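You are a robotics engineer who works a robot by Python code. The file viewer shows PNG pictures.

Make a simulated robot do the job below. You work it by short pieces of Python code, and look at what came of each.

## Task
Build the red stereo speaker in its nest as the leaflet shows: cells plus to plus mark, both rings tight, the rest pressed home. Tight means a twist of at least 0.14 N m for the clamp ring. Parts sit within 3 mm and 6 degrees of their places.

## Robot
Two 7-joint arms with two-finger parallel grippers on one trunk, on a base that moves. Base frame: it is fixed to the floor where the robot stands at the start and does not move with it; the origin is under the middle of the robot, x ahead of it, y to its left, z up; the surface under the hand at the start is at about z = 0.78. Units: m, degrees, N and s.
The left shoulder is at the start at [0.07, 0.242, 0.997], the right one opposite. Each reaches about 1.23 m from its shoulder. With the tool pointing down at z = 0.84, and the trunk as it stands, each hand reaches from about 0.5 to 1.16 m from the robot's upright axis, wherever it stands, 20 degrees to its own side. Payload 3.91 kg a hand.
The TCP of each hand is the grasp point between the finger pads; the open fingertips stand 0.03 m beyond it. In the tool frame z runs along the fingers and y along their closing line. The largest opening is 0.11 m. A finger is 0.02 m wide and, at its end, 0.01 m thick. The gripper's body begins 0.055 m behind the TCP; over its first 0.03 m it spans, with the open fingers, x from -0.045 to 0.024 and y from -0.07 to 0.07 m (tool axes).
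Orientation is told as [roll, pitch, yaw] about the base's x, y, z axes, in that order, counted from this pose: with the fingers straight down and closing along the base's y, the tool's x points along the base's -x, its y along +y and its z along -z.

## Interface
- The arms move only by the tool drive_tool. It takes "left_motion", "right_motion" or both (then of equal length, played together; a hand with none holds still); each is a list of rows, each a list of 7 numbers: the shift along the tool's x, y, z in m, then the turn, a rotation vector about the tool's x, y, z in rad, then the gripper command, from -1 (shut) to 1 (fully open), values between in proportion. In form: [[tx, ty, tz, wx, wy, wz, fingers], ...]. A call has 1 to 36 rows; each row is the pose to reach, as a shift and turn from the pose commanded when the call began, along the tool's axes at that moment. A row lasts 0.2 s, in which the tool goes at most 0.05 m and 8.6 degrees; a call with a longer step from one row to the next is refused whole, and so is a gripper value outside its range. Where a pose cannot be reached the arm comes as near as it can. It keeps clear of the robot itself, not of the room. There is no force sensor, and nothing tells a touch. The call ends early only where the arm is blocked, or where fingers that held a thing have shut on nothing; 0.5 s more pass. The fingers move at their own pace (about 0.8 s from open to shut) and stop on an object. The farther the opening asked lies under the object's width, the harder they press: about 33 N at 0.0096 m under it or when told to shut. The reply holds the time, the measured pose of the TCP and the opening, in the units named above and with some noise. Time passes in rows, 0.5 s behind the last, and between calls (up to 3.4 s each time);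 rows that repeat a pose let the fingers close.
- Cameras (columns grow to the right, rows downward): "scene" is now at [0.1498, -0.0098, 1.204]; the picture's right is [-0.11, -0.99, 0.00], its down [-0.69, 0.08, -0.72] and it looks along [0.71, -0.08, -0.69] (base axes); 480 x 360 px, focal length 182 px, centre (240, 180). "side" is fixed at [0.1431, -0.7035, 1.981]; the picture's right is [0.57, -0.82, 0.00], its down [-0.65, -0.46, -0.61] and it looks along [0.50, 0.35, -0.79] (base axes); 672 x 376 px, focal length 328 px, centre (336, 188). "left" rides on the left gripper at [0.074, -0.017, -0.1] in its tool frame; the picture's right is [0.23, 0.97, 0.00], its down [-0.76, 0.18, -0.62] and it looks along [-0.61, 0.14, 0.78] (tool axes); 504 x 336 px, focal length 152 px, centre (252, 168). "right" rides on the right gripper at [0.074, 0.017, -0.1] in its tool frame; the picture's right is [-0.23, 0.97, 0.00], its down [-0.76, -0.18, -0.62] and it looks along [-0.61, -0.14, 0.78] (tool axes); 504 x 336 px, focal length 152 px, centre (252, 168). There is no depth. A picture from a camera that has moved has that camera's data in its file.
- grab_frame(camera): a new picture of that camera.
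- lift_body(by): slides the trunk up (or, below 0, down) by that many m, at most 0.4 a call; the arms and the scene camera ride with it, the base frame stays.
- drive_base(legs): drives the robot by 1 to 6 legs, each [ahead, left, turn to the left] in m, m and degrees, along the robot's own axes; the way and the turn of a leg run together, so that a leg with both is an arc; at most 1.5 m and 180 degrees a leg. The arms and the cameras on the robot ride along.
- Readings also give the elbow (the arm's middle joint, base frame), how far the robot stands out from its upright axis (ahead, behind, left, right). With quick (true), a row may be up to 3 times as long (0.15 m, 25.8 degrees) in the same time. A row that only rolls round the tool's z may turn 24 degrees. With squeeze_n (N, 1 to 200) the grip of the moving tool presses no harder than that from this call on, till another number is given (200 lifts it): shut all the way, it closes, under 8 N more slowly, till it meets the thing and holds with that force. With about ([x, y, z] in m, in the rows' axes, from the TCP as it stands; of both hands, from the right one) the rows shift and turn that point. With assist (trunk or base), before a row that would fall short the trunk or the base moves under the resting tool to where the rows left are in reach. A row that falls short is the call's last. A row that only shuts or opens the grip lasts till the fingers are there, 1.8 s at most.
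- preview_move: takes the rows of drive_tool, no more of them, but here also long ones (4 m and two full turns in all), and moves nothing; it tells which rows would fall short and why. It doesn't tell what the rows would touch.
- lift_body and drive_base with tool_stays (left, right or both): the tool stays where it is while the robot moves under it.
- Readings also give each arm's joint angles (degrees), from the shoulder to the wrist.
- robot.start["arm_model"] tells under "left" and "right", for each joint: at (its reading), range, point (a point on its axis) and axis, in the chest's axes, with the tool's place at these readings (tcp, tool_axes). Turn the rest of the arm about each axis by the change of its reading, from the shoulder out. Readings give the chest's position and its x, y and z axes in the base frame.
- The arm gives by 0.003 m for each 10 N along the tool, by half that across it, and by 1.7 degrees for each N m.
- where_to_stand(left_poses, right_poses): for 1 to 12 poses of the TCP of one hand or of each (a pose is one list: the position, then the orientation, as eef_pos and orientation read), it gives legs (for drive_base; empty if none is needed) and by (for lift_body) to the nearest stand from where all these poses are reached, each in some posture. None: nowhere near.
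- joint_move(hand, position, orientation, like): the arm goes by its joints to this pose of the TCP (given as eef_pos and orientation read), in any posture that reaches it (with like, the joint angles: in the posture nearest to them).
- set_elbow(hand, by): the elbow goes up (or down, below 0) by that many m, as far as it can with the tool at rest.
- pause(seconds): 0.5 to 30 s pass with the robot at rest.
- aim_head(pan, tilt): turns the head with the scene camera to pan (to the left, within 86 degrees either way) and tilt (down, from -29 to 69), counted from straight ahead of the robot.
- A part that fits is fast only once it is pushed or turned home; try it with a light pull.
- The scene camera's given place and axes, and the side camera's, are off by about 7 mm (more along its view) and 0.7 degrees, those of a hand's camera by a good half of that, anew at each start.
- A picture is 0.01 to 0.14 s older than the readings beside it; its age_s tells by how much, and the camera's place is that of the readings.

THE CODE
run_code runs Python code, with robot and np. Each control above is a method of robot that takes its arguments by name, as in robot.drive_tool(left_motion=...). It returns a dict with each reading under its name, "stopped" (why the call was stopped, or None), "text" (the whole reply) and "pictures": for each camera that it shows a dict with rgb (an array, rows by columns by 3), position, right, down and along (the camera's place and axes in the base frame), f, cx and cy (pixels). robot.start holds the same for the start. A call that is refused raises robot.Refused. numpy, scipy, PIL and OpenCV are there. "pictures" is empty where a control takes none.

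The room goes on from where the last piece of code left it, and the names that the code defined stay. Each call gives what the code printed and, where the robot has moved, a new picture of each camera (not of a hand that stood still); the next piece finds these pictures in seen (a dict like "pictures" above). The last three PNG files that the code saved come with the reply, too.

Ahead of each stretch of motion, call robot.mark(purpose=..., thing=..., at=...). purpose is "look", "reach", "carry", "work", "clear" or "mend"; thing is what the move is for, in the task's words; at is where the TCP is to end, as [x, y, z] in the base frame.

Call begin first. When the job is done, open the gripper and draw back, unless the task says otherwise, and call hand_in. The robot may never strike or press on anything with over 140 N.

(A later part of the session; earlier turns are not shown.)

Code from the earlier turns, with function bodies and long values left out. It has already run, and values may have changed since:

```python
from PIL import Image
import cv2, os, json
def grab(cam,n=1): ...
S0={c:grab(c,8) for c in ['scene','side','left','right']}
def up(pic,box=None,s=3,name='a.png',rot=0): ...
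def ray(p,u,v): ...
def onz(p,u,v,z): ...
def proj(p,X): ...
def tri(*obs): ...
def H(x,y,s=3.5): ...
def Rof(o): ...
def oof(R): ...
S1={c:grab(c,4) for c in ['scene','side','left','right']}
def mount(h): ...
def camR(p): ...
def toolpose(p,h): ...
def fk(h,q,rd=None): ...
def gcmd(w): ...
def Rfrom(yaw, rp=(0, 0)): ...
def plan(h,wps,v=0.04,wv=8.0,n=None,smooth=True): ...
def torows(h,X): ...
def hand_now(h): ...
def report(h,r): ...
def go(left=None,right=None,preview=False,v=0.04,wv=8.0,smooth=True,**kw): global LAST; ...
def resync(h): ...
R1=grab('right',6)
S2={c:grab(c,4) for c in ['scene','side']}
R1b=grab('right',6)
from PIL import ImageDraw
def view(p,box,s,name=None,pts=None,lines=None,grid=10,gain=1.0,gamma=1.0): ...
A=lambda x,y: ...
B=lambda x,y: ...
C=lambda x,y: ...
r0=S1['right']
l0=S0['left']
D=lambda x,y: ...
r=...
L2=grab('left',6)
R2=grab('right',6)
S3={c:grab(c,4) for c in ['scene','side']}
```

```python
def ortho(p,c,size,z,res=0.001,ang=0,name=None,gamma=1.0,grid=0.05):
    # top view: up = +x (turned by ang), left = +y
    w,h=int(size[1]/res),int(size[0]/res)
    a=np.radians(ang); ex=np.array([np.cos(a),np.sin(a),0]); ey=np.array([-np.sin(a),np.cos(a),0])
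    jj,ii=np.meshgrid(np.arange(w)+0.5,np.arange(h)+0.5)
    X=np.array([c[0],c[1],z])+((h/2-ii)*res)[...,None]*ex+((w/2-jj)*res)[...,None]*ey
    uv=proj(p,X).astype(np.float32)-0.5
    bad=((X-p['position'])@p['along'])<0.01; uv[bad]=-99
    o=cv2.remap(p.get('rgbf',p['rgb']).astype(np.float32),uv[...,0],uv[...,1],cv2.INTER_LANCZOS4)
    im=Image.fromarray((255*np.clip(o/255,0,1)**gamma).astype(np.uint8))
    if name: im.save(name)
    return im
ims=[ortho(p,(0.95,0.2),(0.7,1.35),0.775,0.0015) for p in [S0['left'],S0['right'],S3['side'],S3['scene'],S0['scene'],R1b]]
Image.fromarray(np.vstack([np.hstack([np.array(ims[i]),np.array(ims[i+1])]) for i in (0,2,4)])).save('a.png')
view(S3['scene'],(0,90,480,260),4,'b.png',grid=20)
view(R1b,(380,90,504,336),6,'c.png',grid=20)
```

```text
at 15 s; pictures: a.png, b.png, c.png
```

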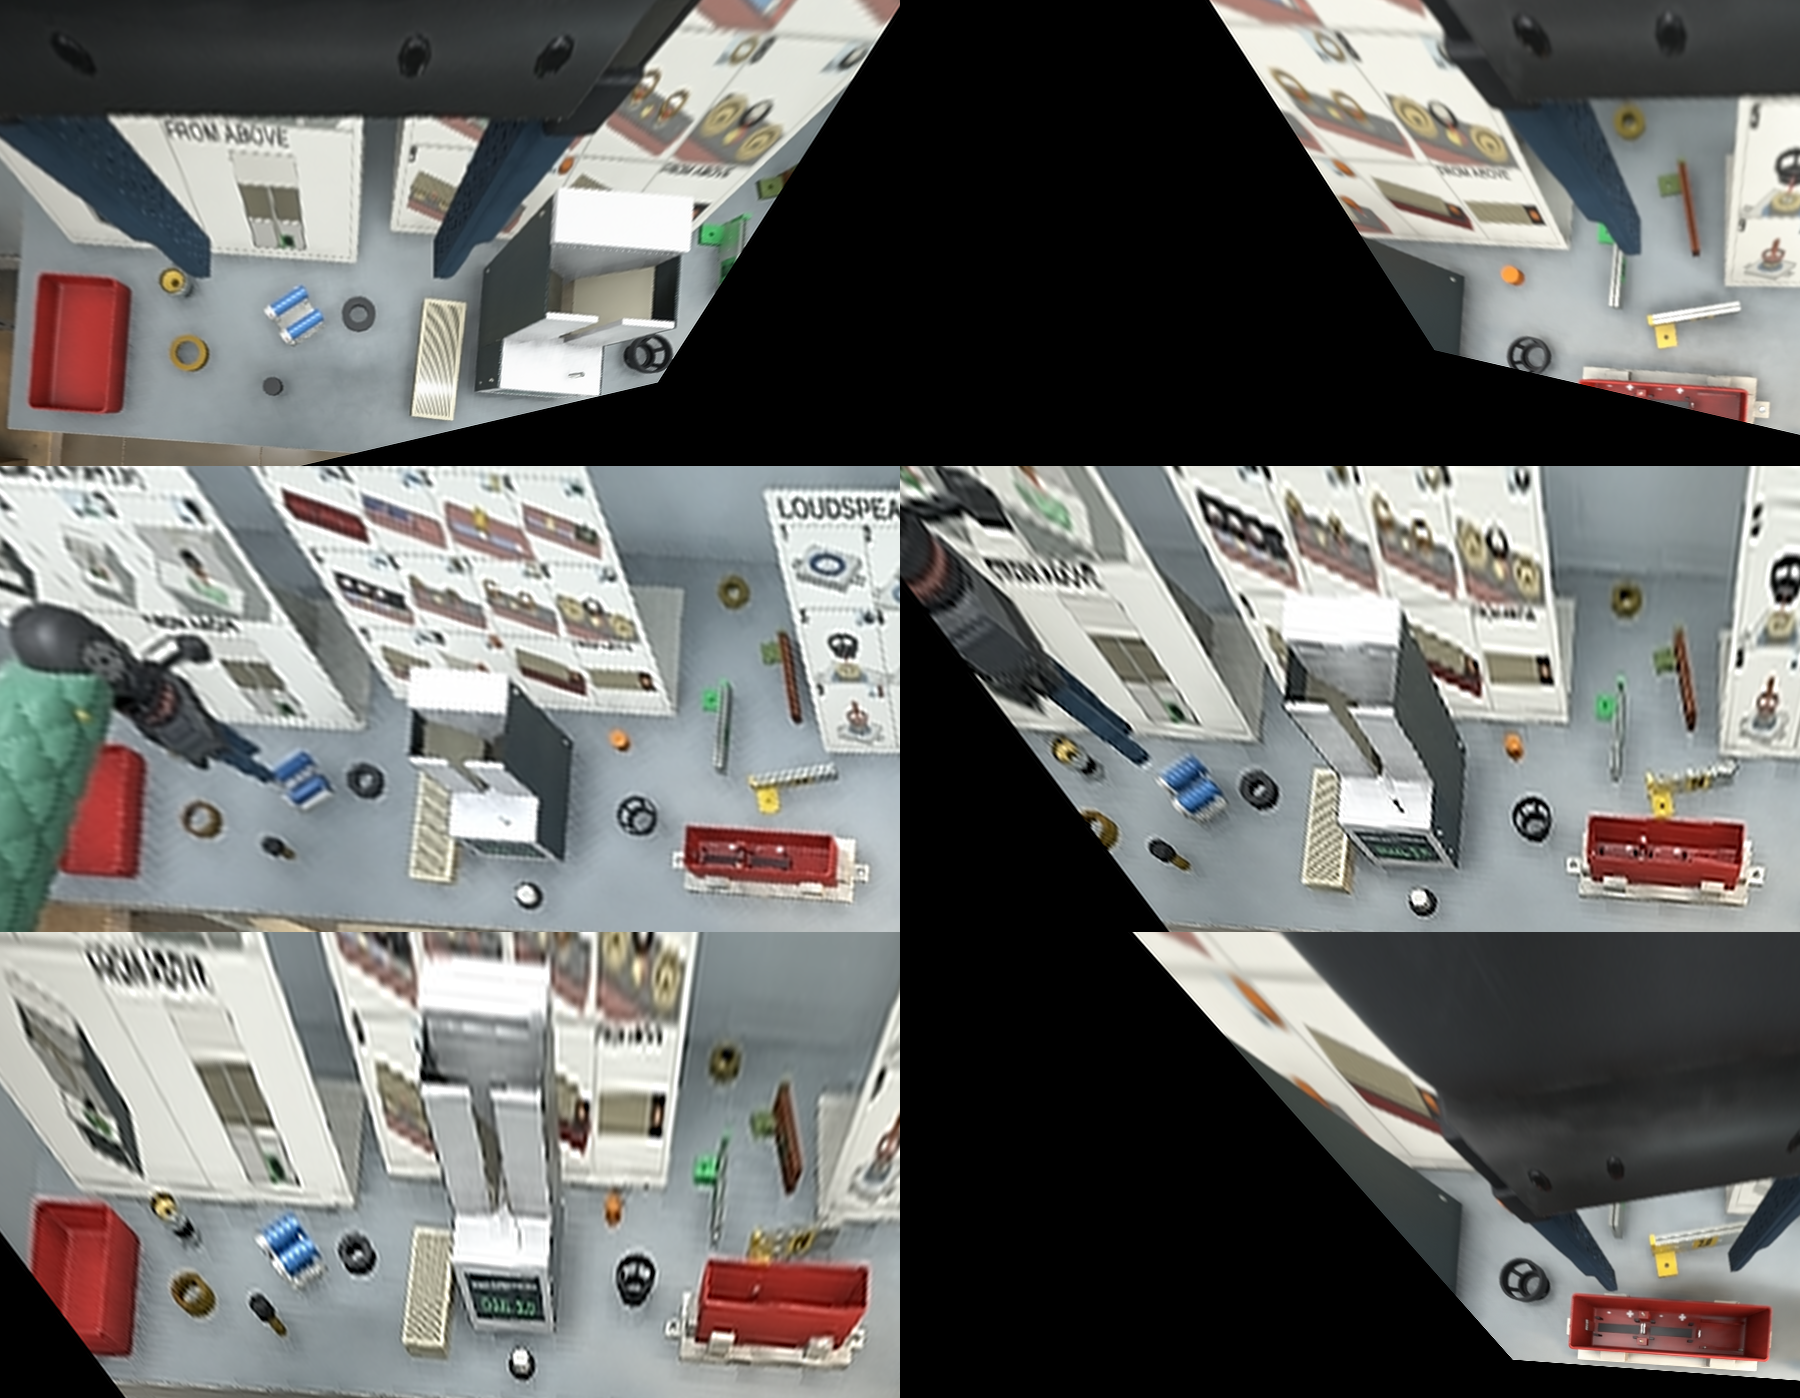

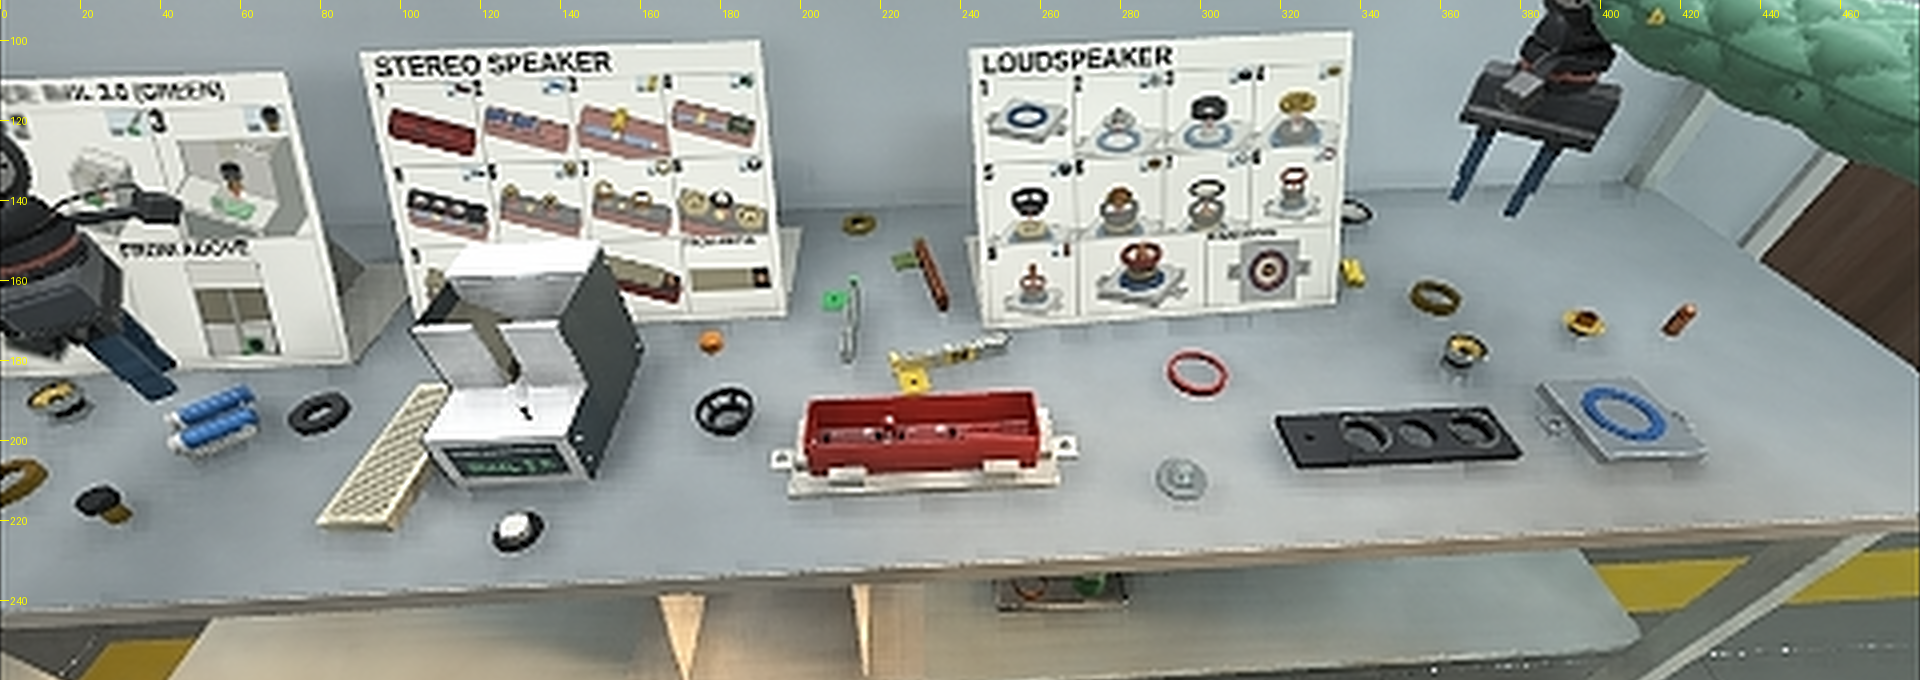

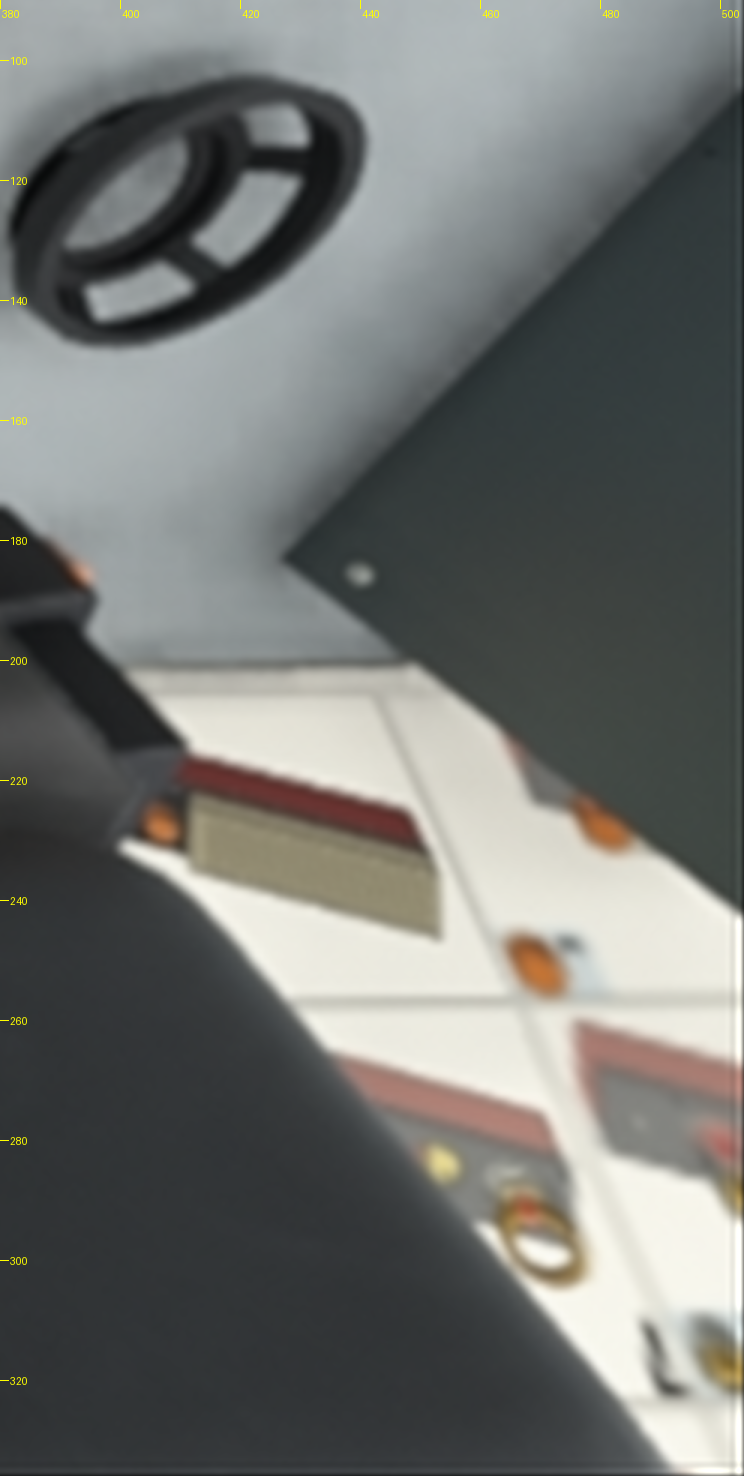

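```python
for q in [(1057,165),(1324,421),(1385,372),(1480,425),(1230,590),(165,659),(62,0),(460,755)]: print(q,onz(R2,q[0]/3.5,q[1]/3.5,0.778))
for q in [(143,848),(505,520),(520,572),(944,686),(1012,651)]: print(q,onz(S0['left'],*H(*q),0.775))
view(S0['side'],(150,50,310,170),10,'a.png',gamma=0.8)
view(S3['side'],(250,80,410,200),10,'b.png',gamma=0.8)
view(S1['right'],(340,70,504,260),8,'c.png').rotate(180).save('c.png')
```

```text
(1057, 165) [ 0.8606 -0.7784  0.778 ]
(1324, 421) [ 1.0551 -0.7819  0.778 ]
(1385, 372) [ 1.0567 -0.7513  0.778 ]
(1480, 425) [ 1.1275 -0.7391  0.778 ]
(1230, 590) [ 1.1135 -0.8808  0.778 ]
(165, 659) [ 0.5014 -1.342   0.778 ]
(62, 0) [ 0.5311 -0.9309  0.778 ]
(460, 755) [ 0.7007 -1.3604  0.778 ]
(143, 848) [0.6572 0.8605 0.775 ]
(505, 520) [0.9962 0.8286 0.775 ]
(520, 572) [0.9359 0.7663 0.775 ]
(944, 686) [0.9069 0.3403 0.775 ]
(1012, 651) [0.9544 0.2875 0.775 ]
at 15 s; pictures: a.png, b.png, c.png
```

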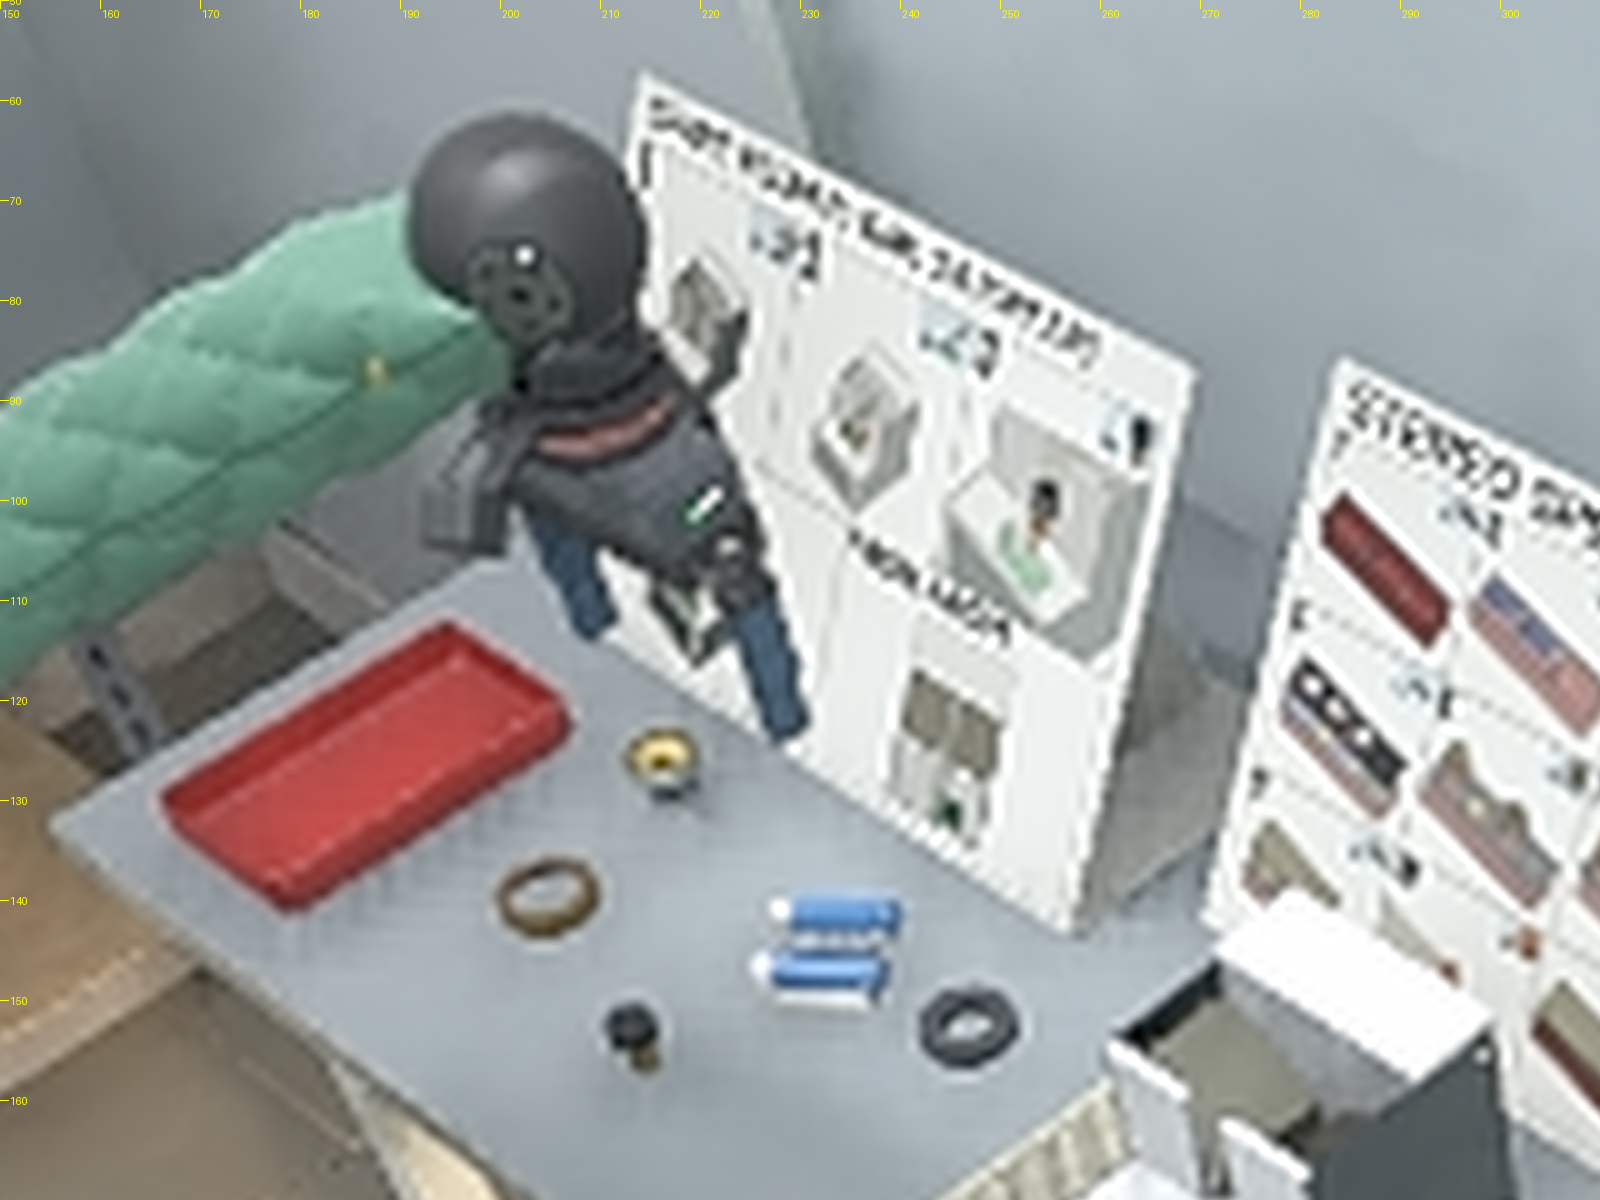

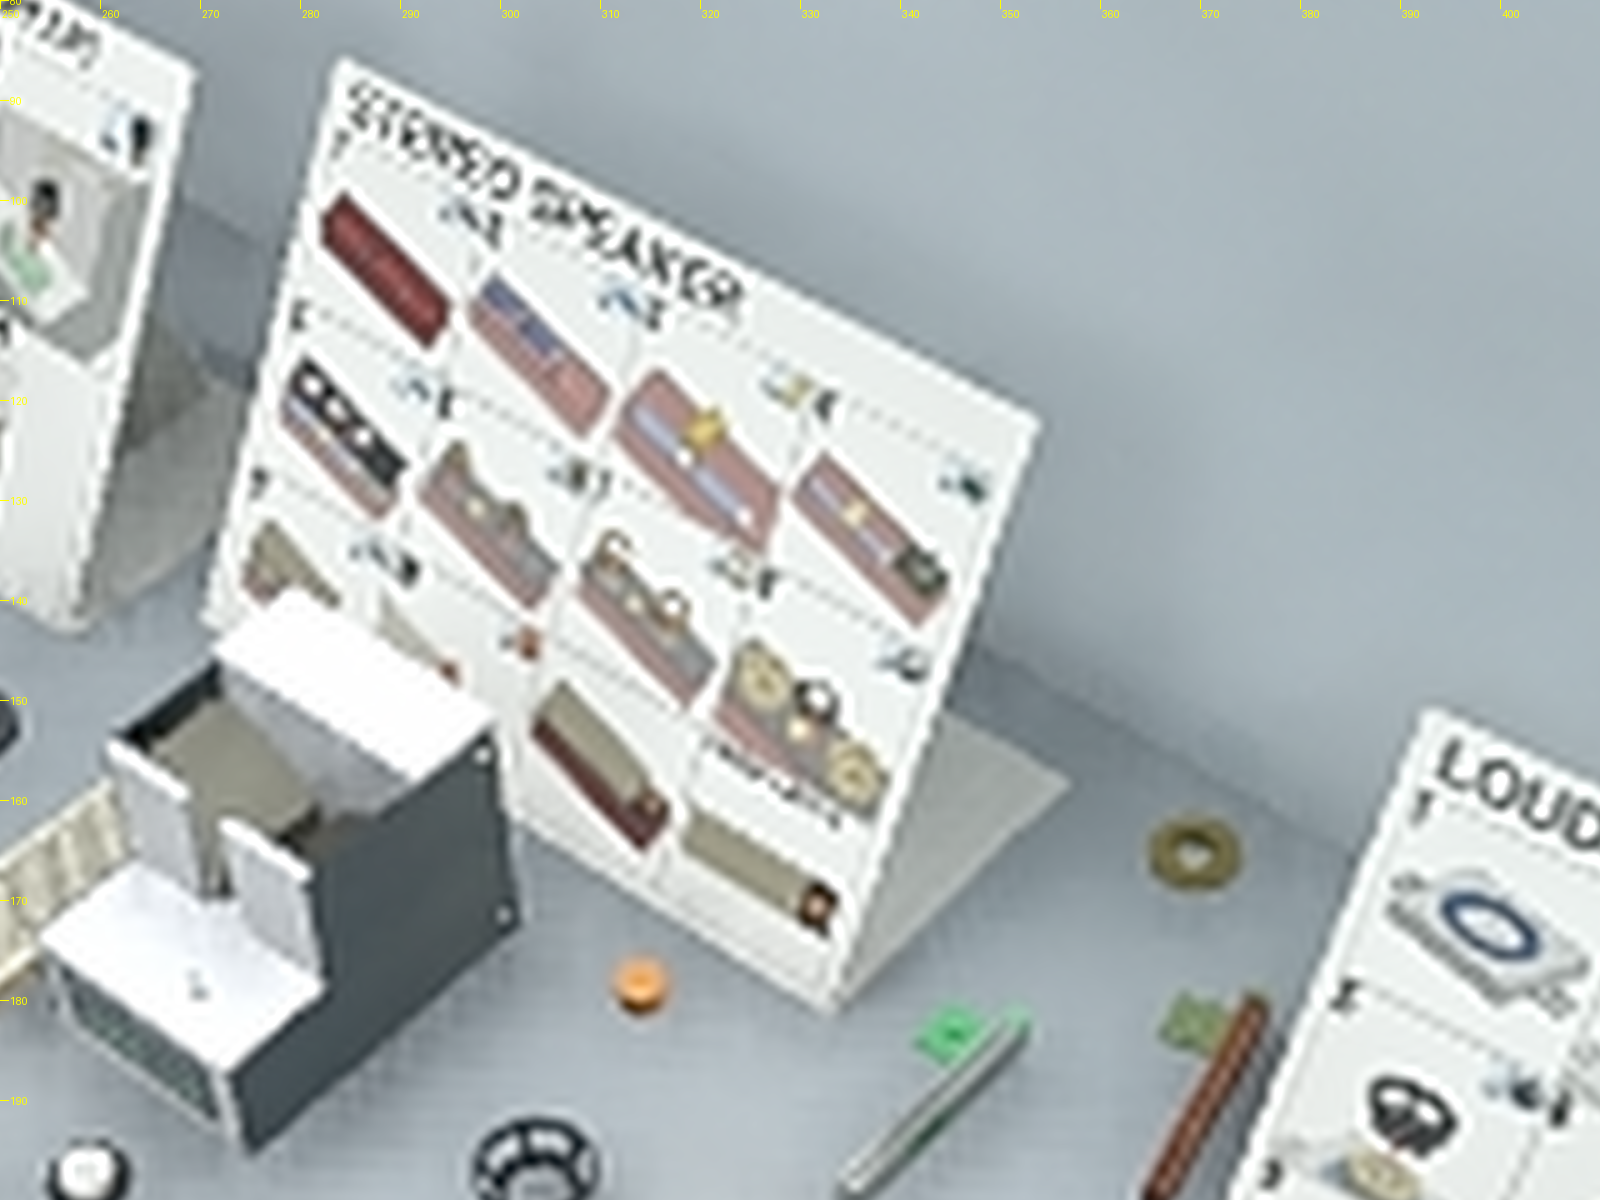

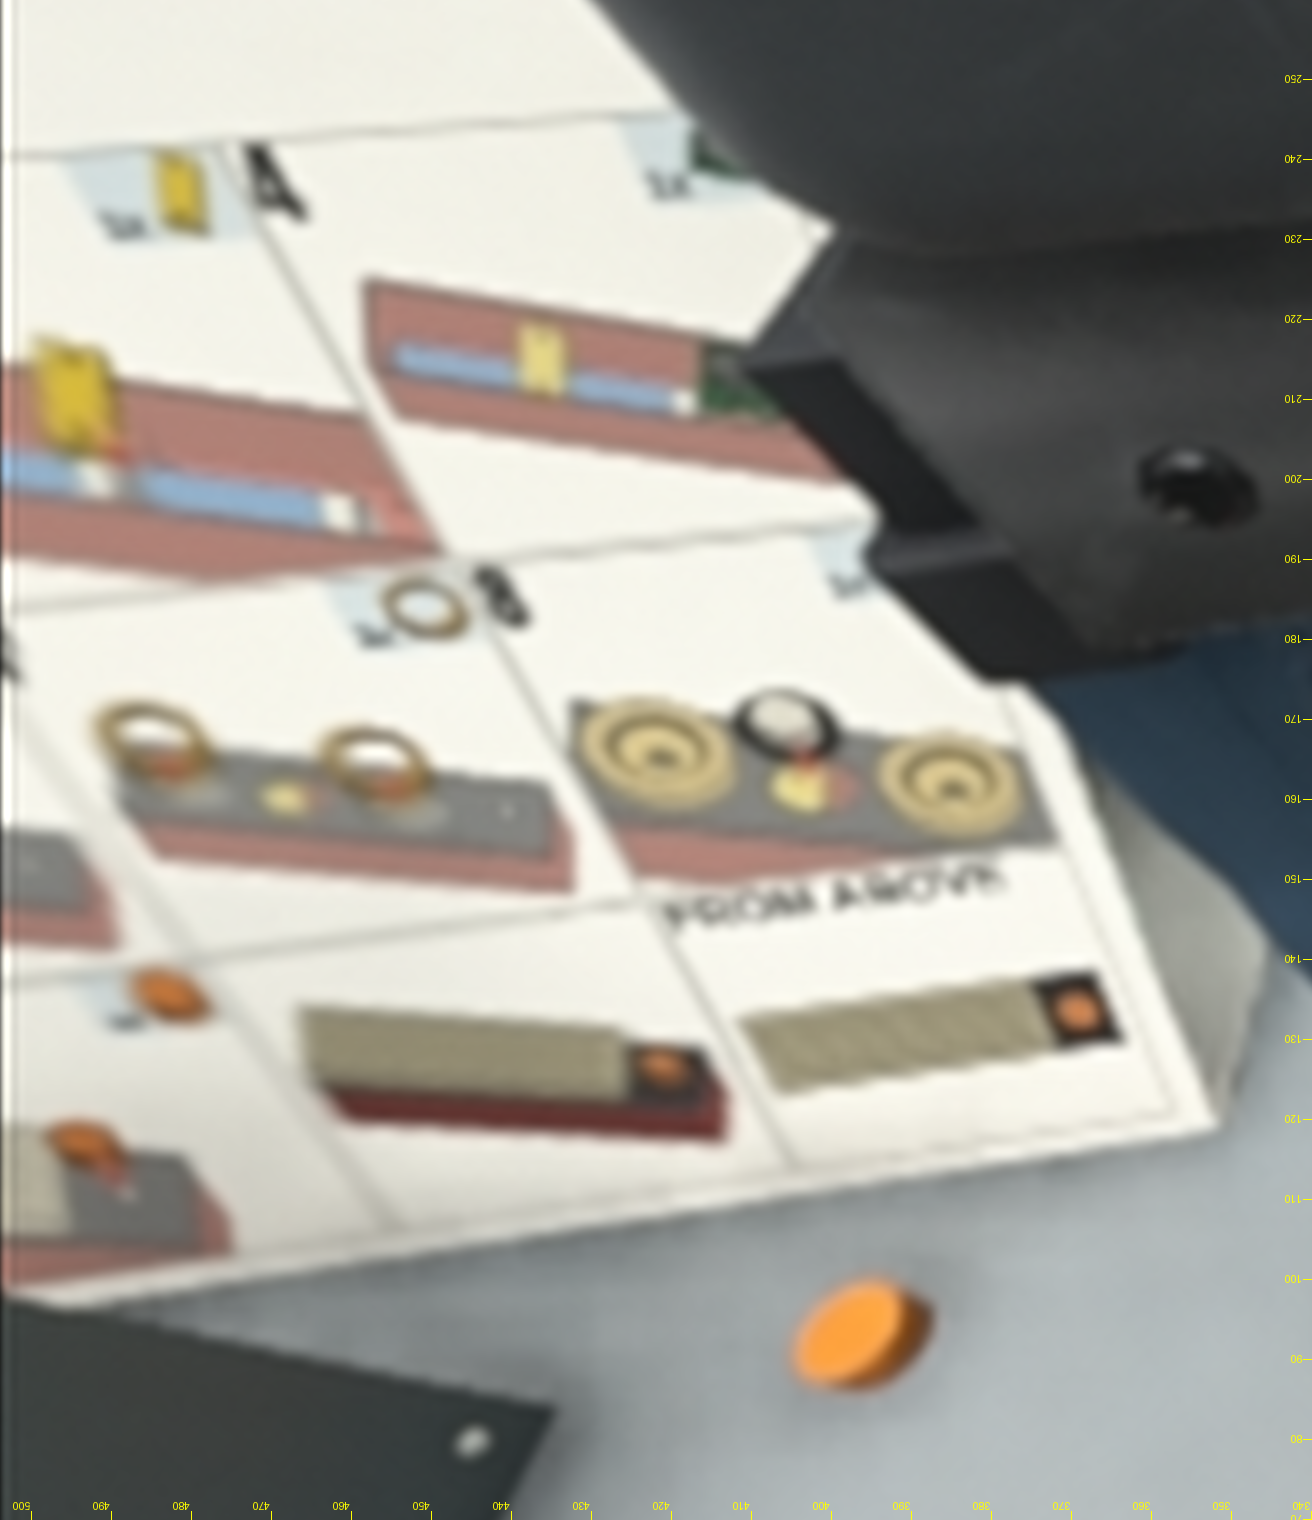

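```python
view(S0['scene'],(60,170,470,260),4.6,'a.png',gamma=0.7,grid=20)
view(S3['side'],(0,0,220,200),7,'b.png',gamma=0.8,grid=20)
view(S0['left'],(330,0,504,260),6,'c.png',gamma=0.7,grid=20).rotate(180).save('c.png')
```

```text
at 15 s; pictures: a.png, b.png, c.png
```

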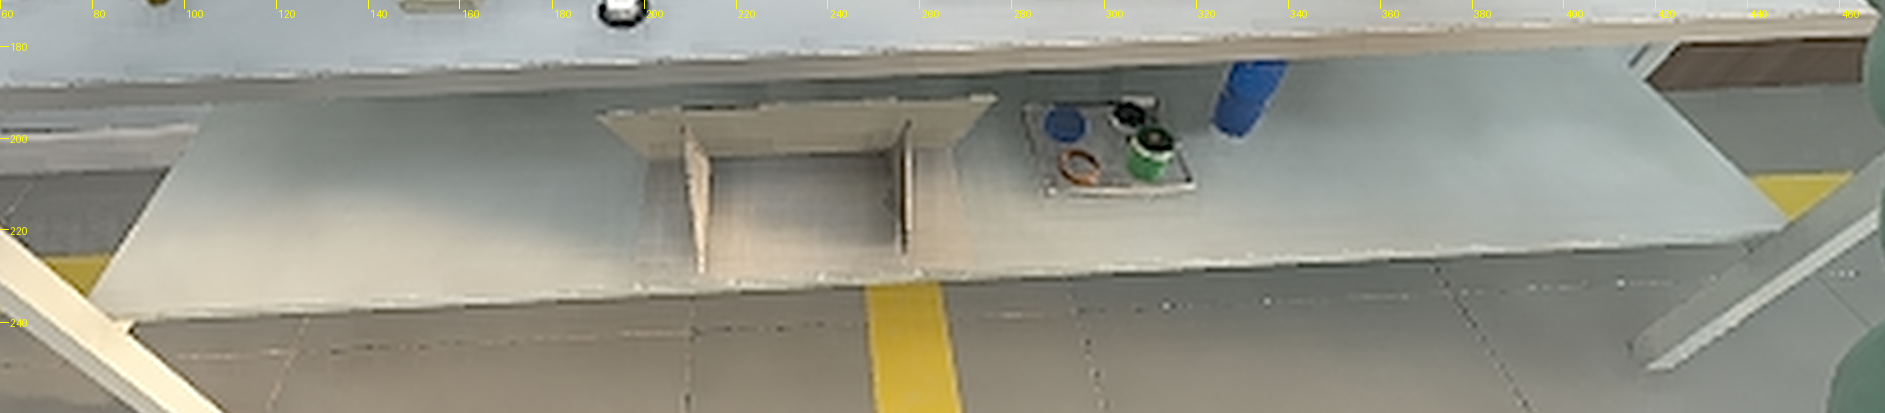

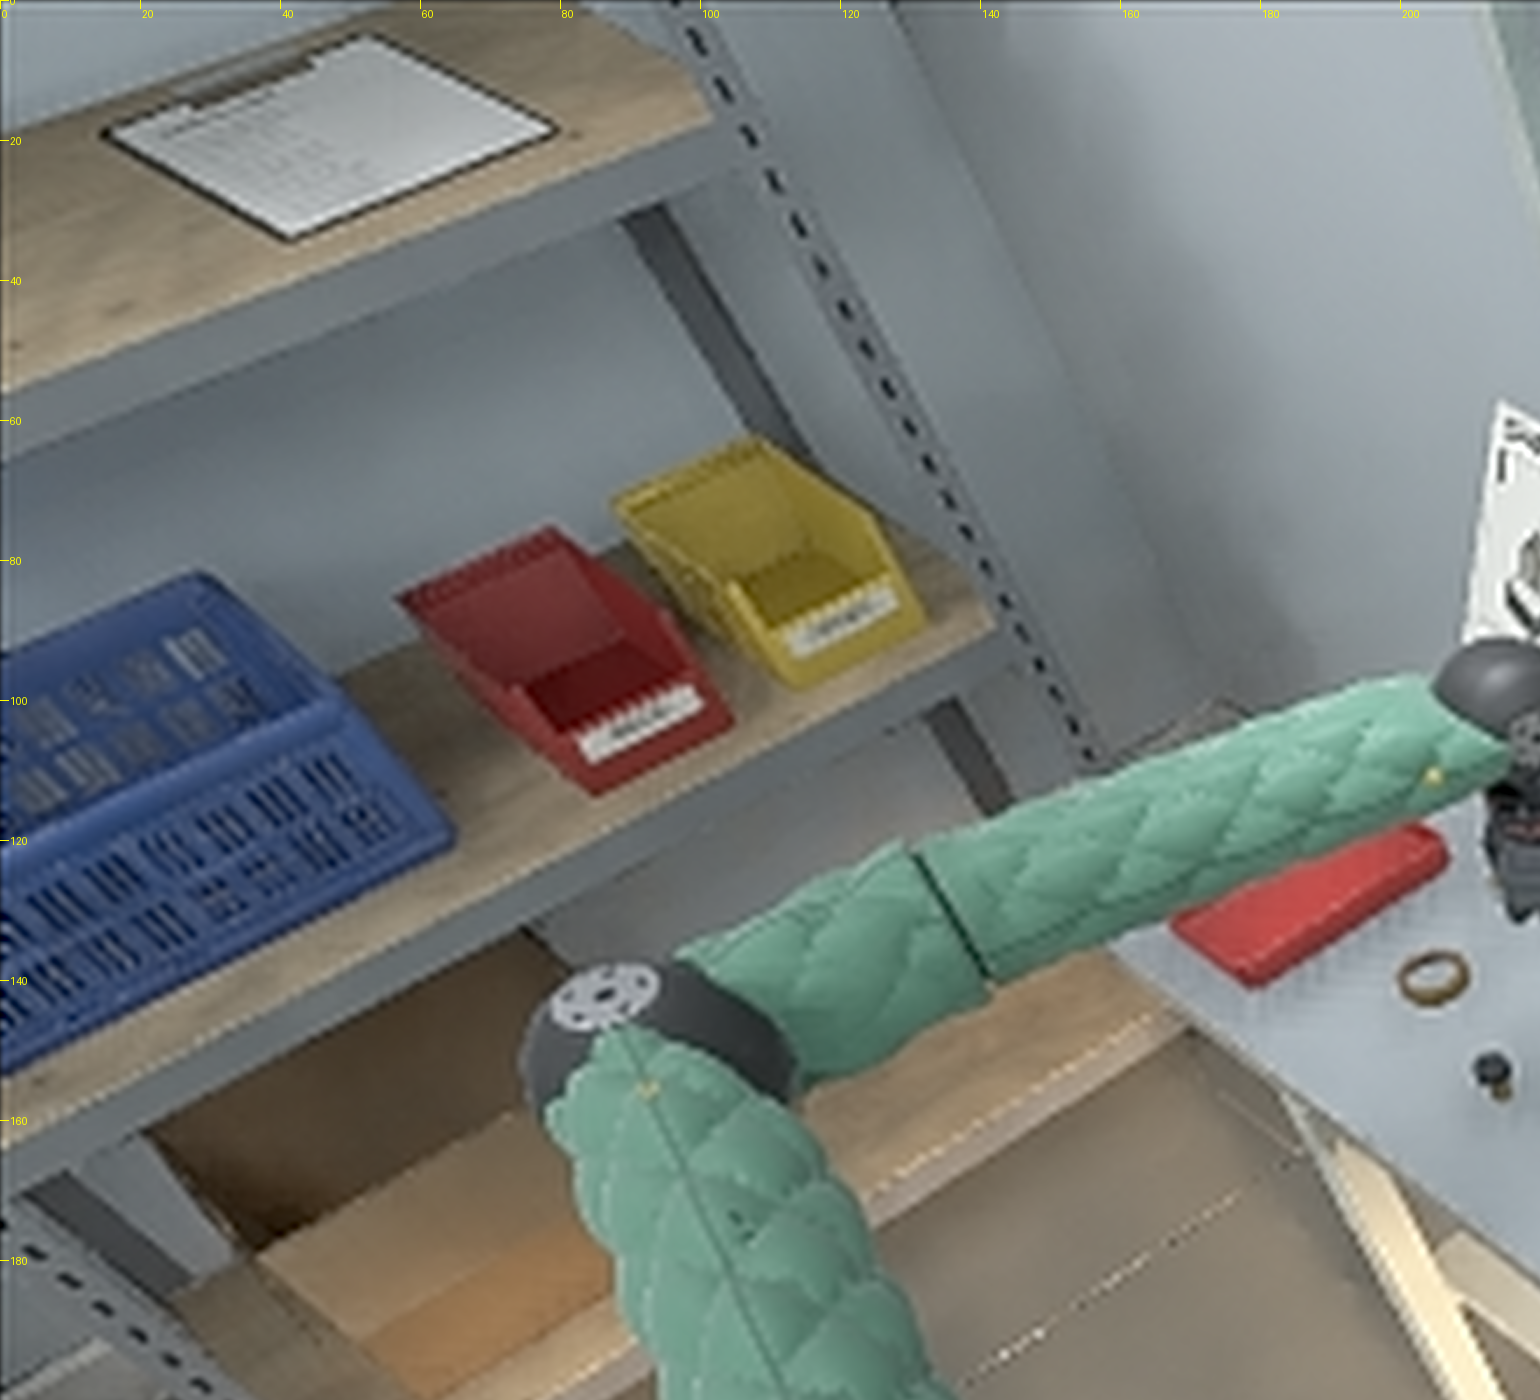

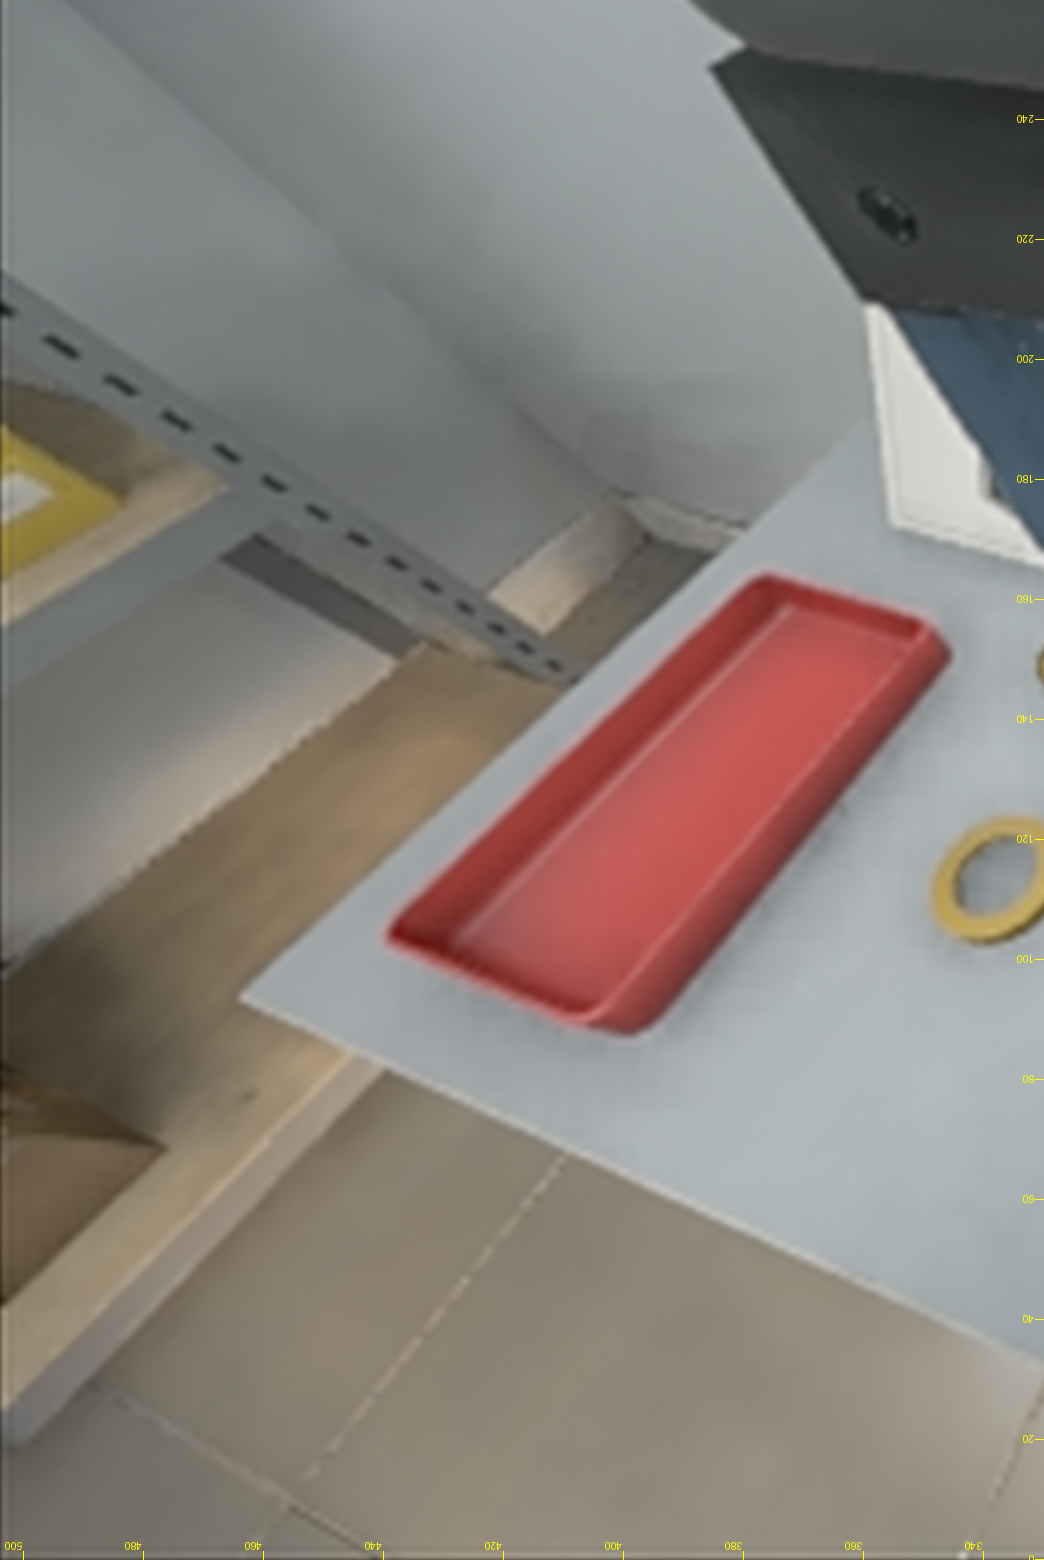

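```python
def pano(p,azr,elr,res=0.08,name=None,gamma=1.0):
    A_,E_=np.meshgrid(np.radians(np.arange(azr[1],azr[0],-res)),np.radians(np.arange(elr[1],elr[0],-res)))
    Dv=np.stack([np.cos(E_)*np.cos(A_),np.cos(E_)*np.sin(A_),np.sin(E_)],-1)
    uv=proj(p,p['position']+Dv).astype(np.float32)-0.5; uv[(Dv@p['along'])<0.01]=-99
    o=cv2.remap(p.get('rgbf',p['rgb']).astype(np.float32),uv[...,0],uv[...,1],cv2.INTER_LANCZOS4)
    im=Image.fromarray((255*np.clip(o/255,0,1)**gamma).astype(np.uint8)); d=ImageDraw.Draw(im)
    for a in range(int(azr[0]//10*10),int(azr[1]),10): d.text(((azr[1]-a)/res,2),'|'+str(a),fill=(255,255,0))
    for e in range(int(elr[0]//10*10),int(elr[1]),10): d.text((2,(elr[1]-e)/res-5),'- '+str(e),fill=(255,255,0))
    if name: im.save(name)
    return im
o,d=ray(L2,460,310); print(o,np.degrees(np.arctan2(d[1],d[0])),np.degrees(np.arcsin(d[2])))
pano(L2,(160,205),(-25,10),0.03,'a.png',0.8)
o,d=ray(R2,10,320); print(o,np.degrees(np.arctan2(d[1],d[0])),np.degrees(np.arcsin(d[2])))
pano(R2,(-125,-85),(-30,10),0.04,'b.png',0.8)
```

```text
[0.8586 0.3637 0.993 ] -178.89725374069397 -5.624327694324062
[ 0.8004 -0.8156  1.0538] -106.52438873183657 -4.2511372465516
at 15 s; pictures: a.png, b.png
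```

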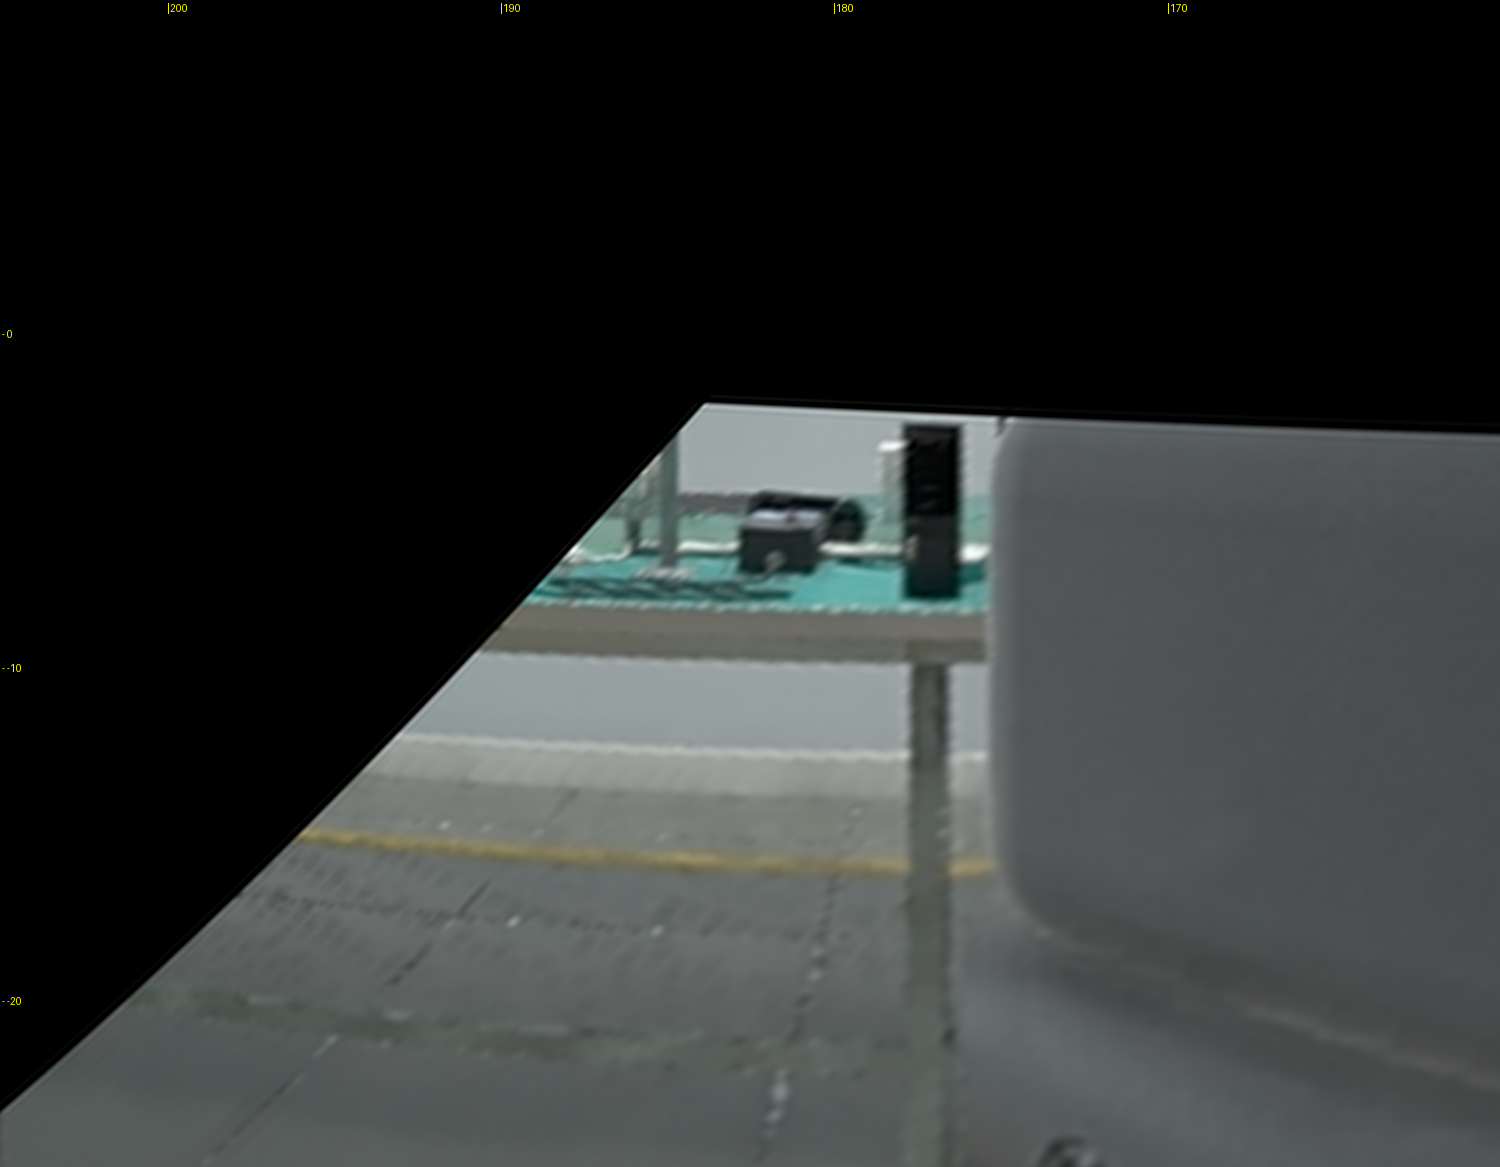

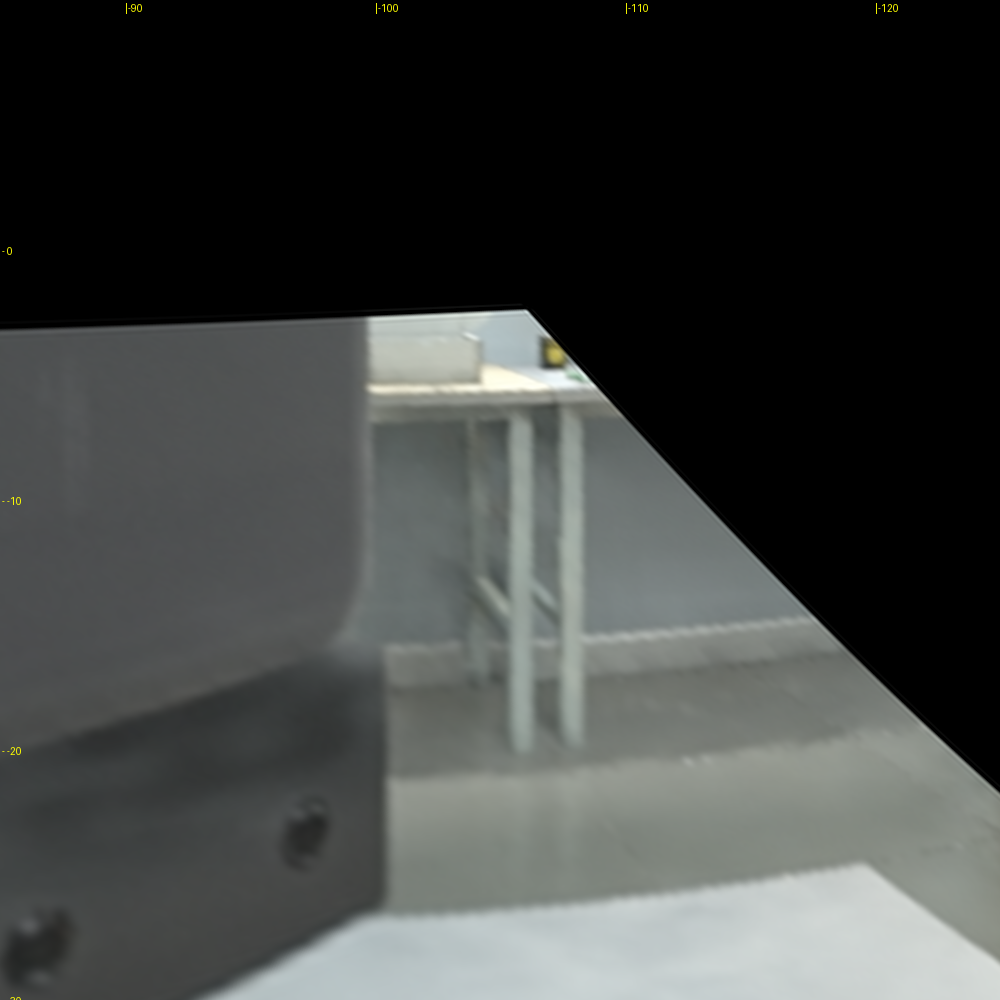

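```python
def sheet(ims,cols,name):
    w=max(i.width for i in ims);h=max(i.height for i in ims);rows=-(-len(ims)//cols)
    o=Image.new('RGB',(w*cols,h*rows))
    for k,i in enumerate(ims): o.paste(i,(k%cols*w,k//cols*h))
    o.save(name)
l0,l1,r0,r1=S0['left'],S1['left'],S0['right'],S1['right']
sheet([view(l0,(145,115,205,175),12,gamma=0.6),view(l0,(290,140,350,200),12,gamma=0.6),view(L2,(195,120,255,180),12,gamma=0.6),view(L2,(250,130,310,190),12,gamma=0.6)],2,'a.png')
sheet([view(R1b,(150,140,210,200),12,gamma=0.6),view(R1b,(295,115,355,175),12,gamma=0.6),view(R2,(185,130,245,190),12,gamma=0.6),view(R2,(255,120,315,180),12,gamma=0.6)],2,'b.png')
view(S1['scene'],(215,25,285,110),14,'c.png',gamma=0.6)
```

```text
at 15 s; pictures: a.png, b.png, c.png
```

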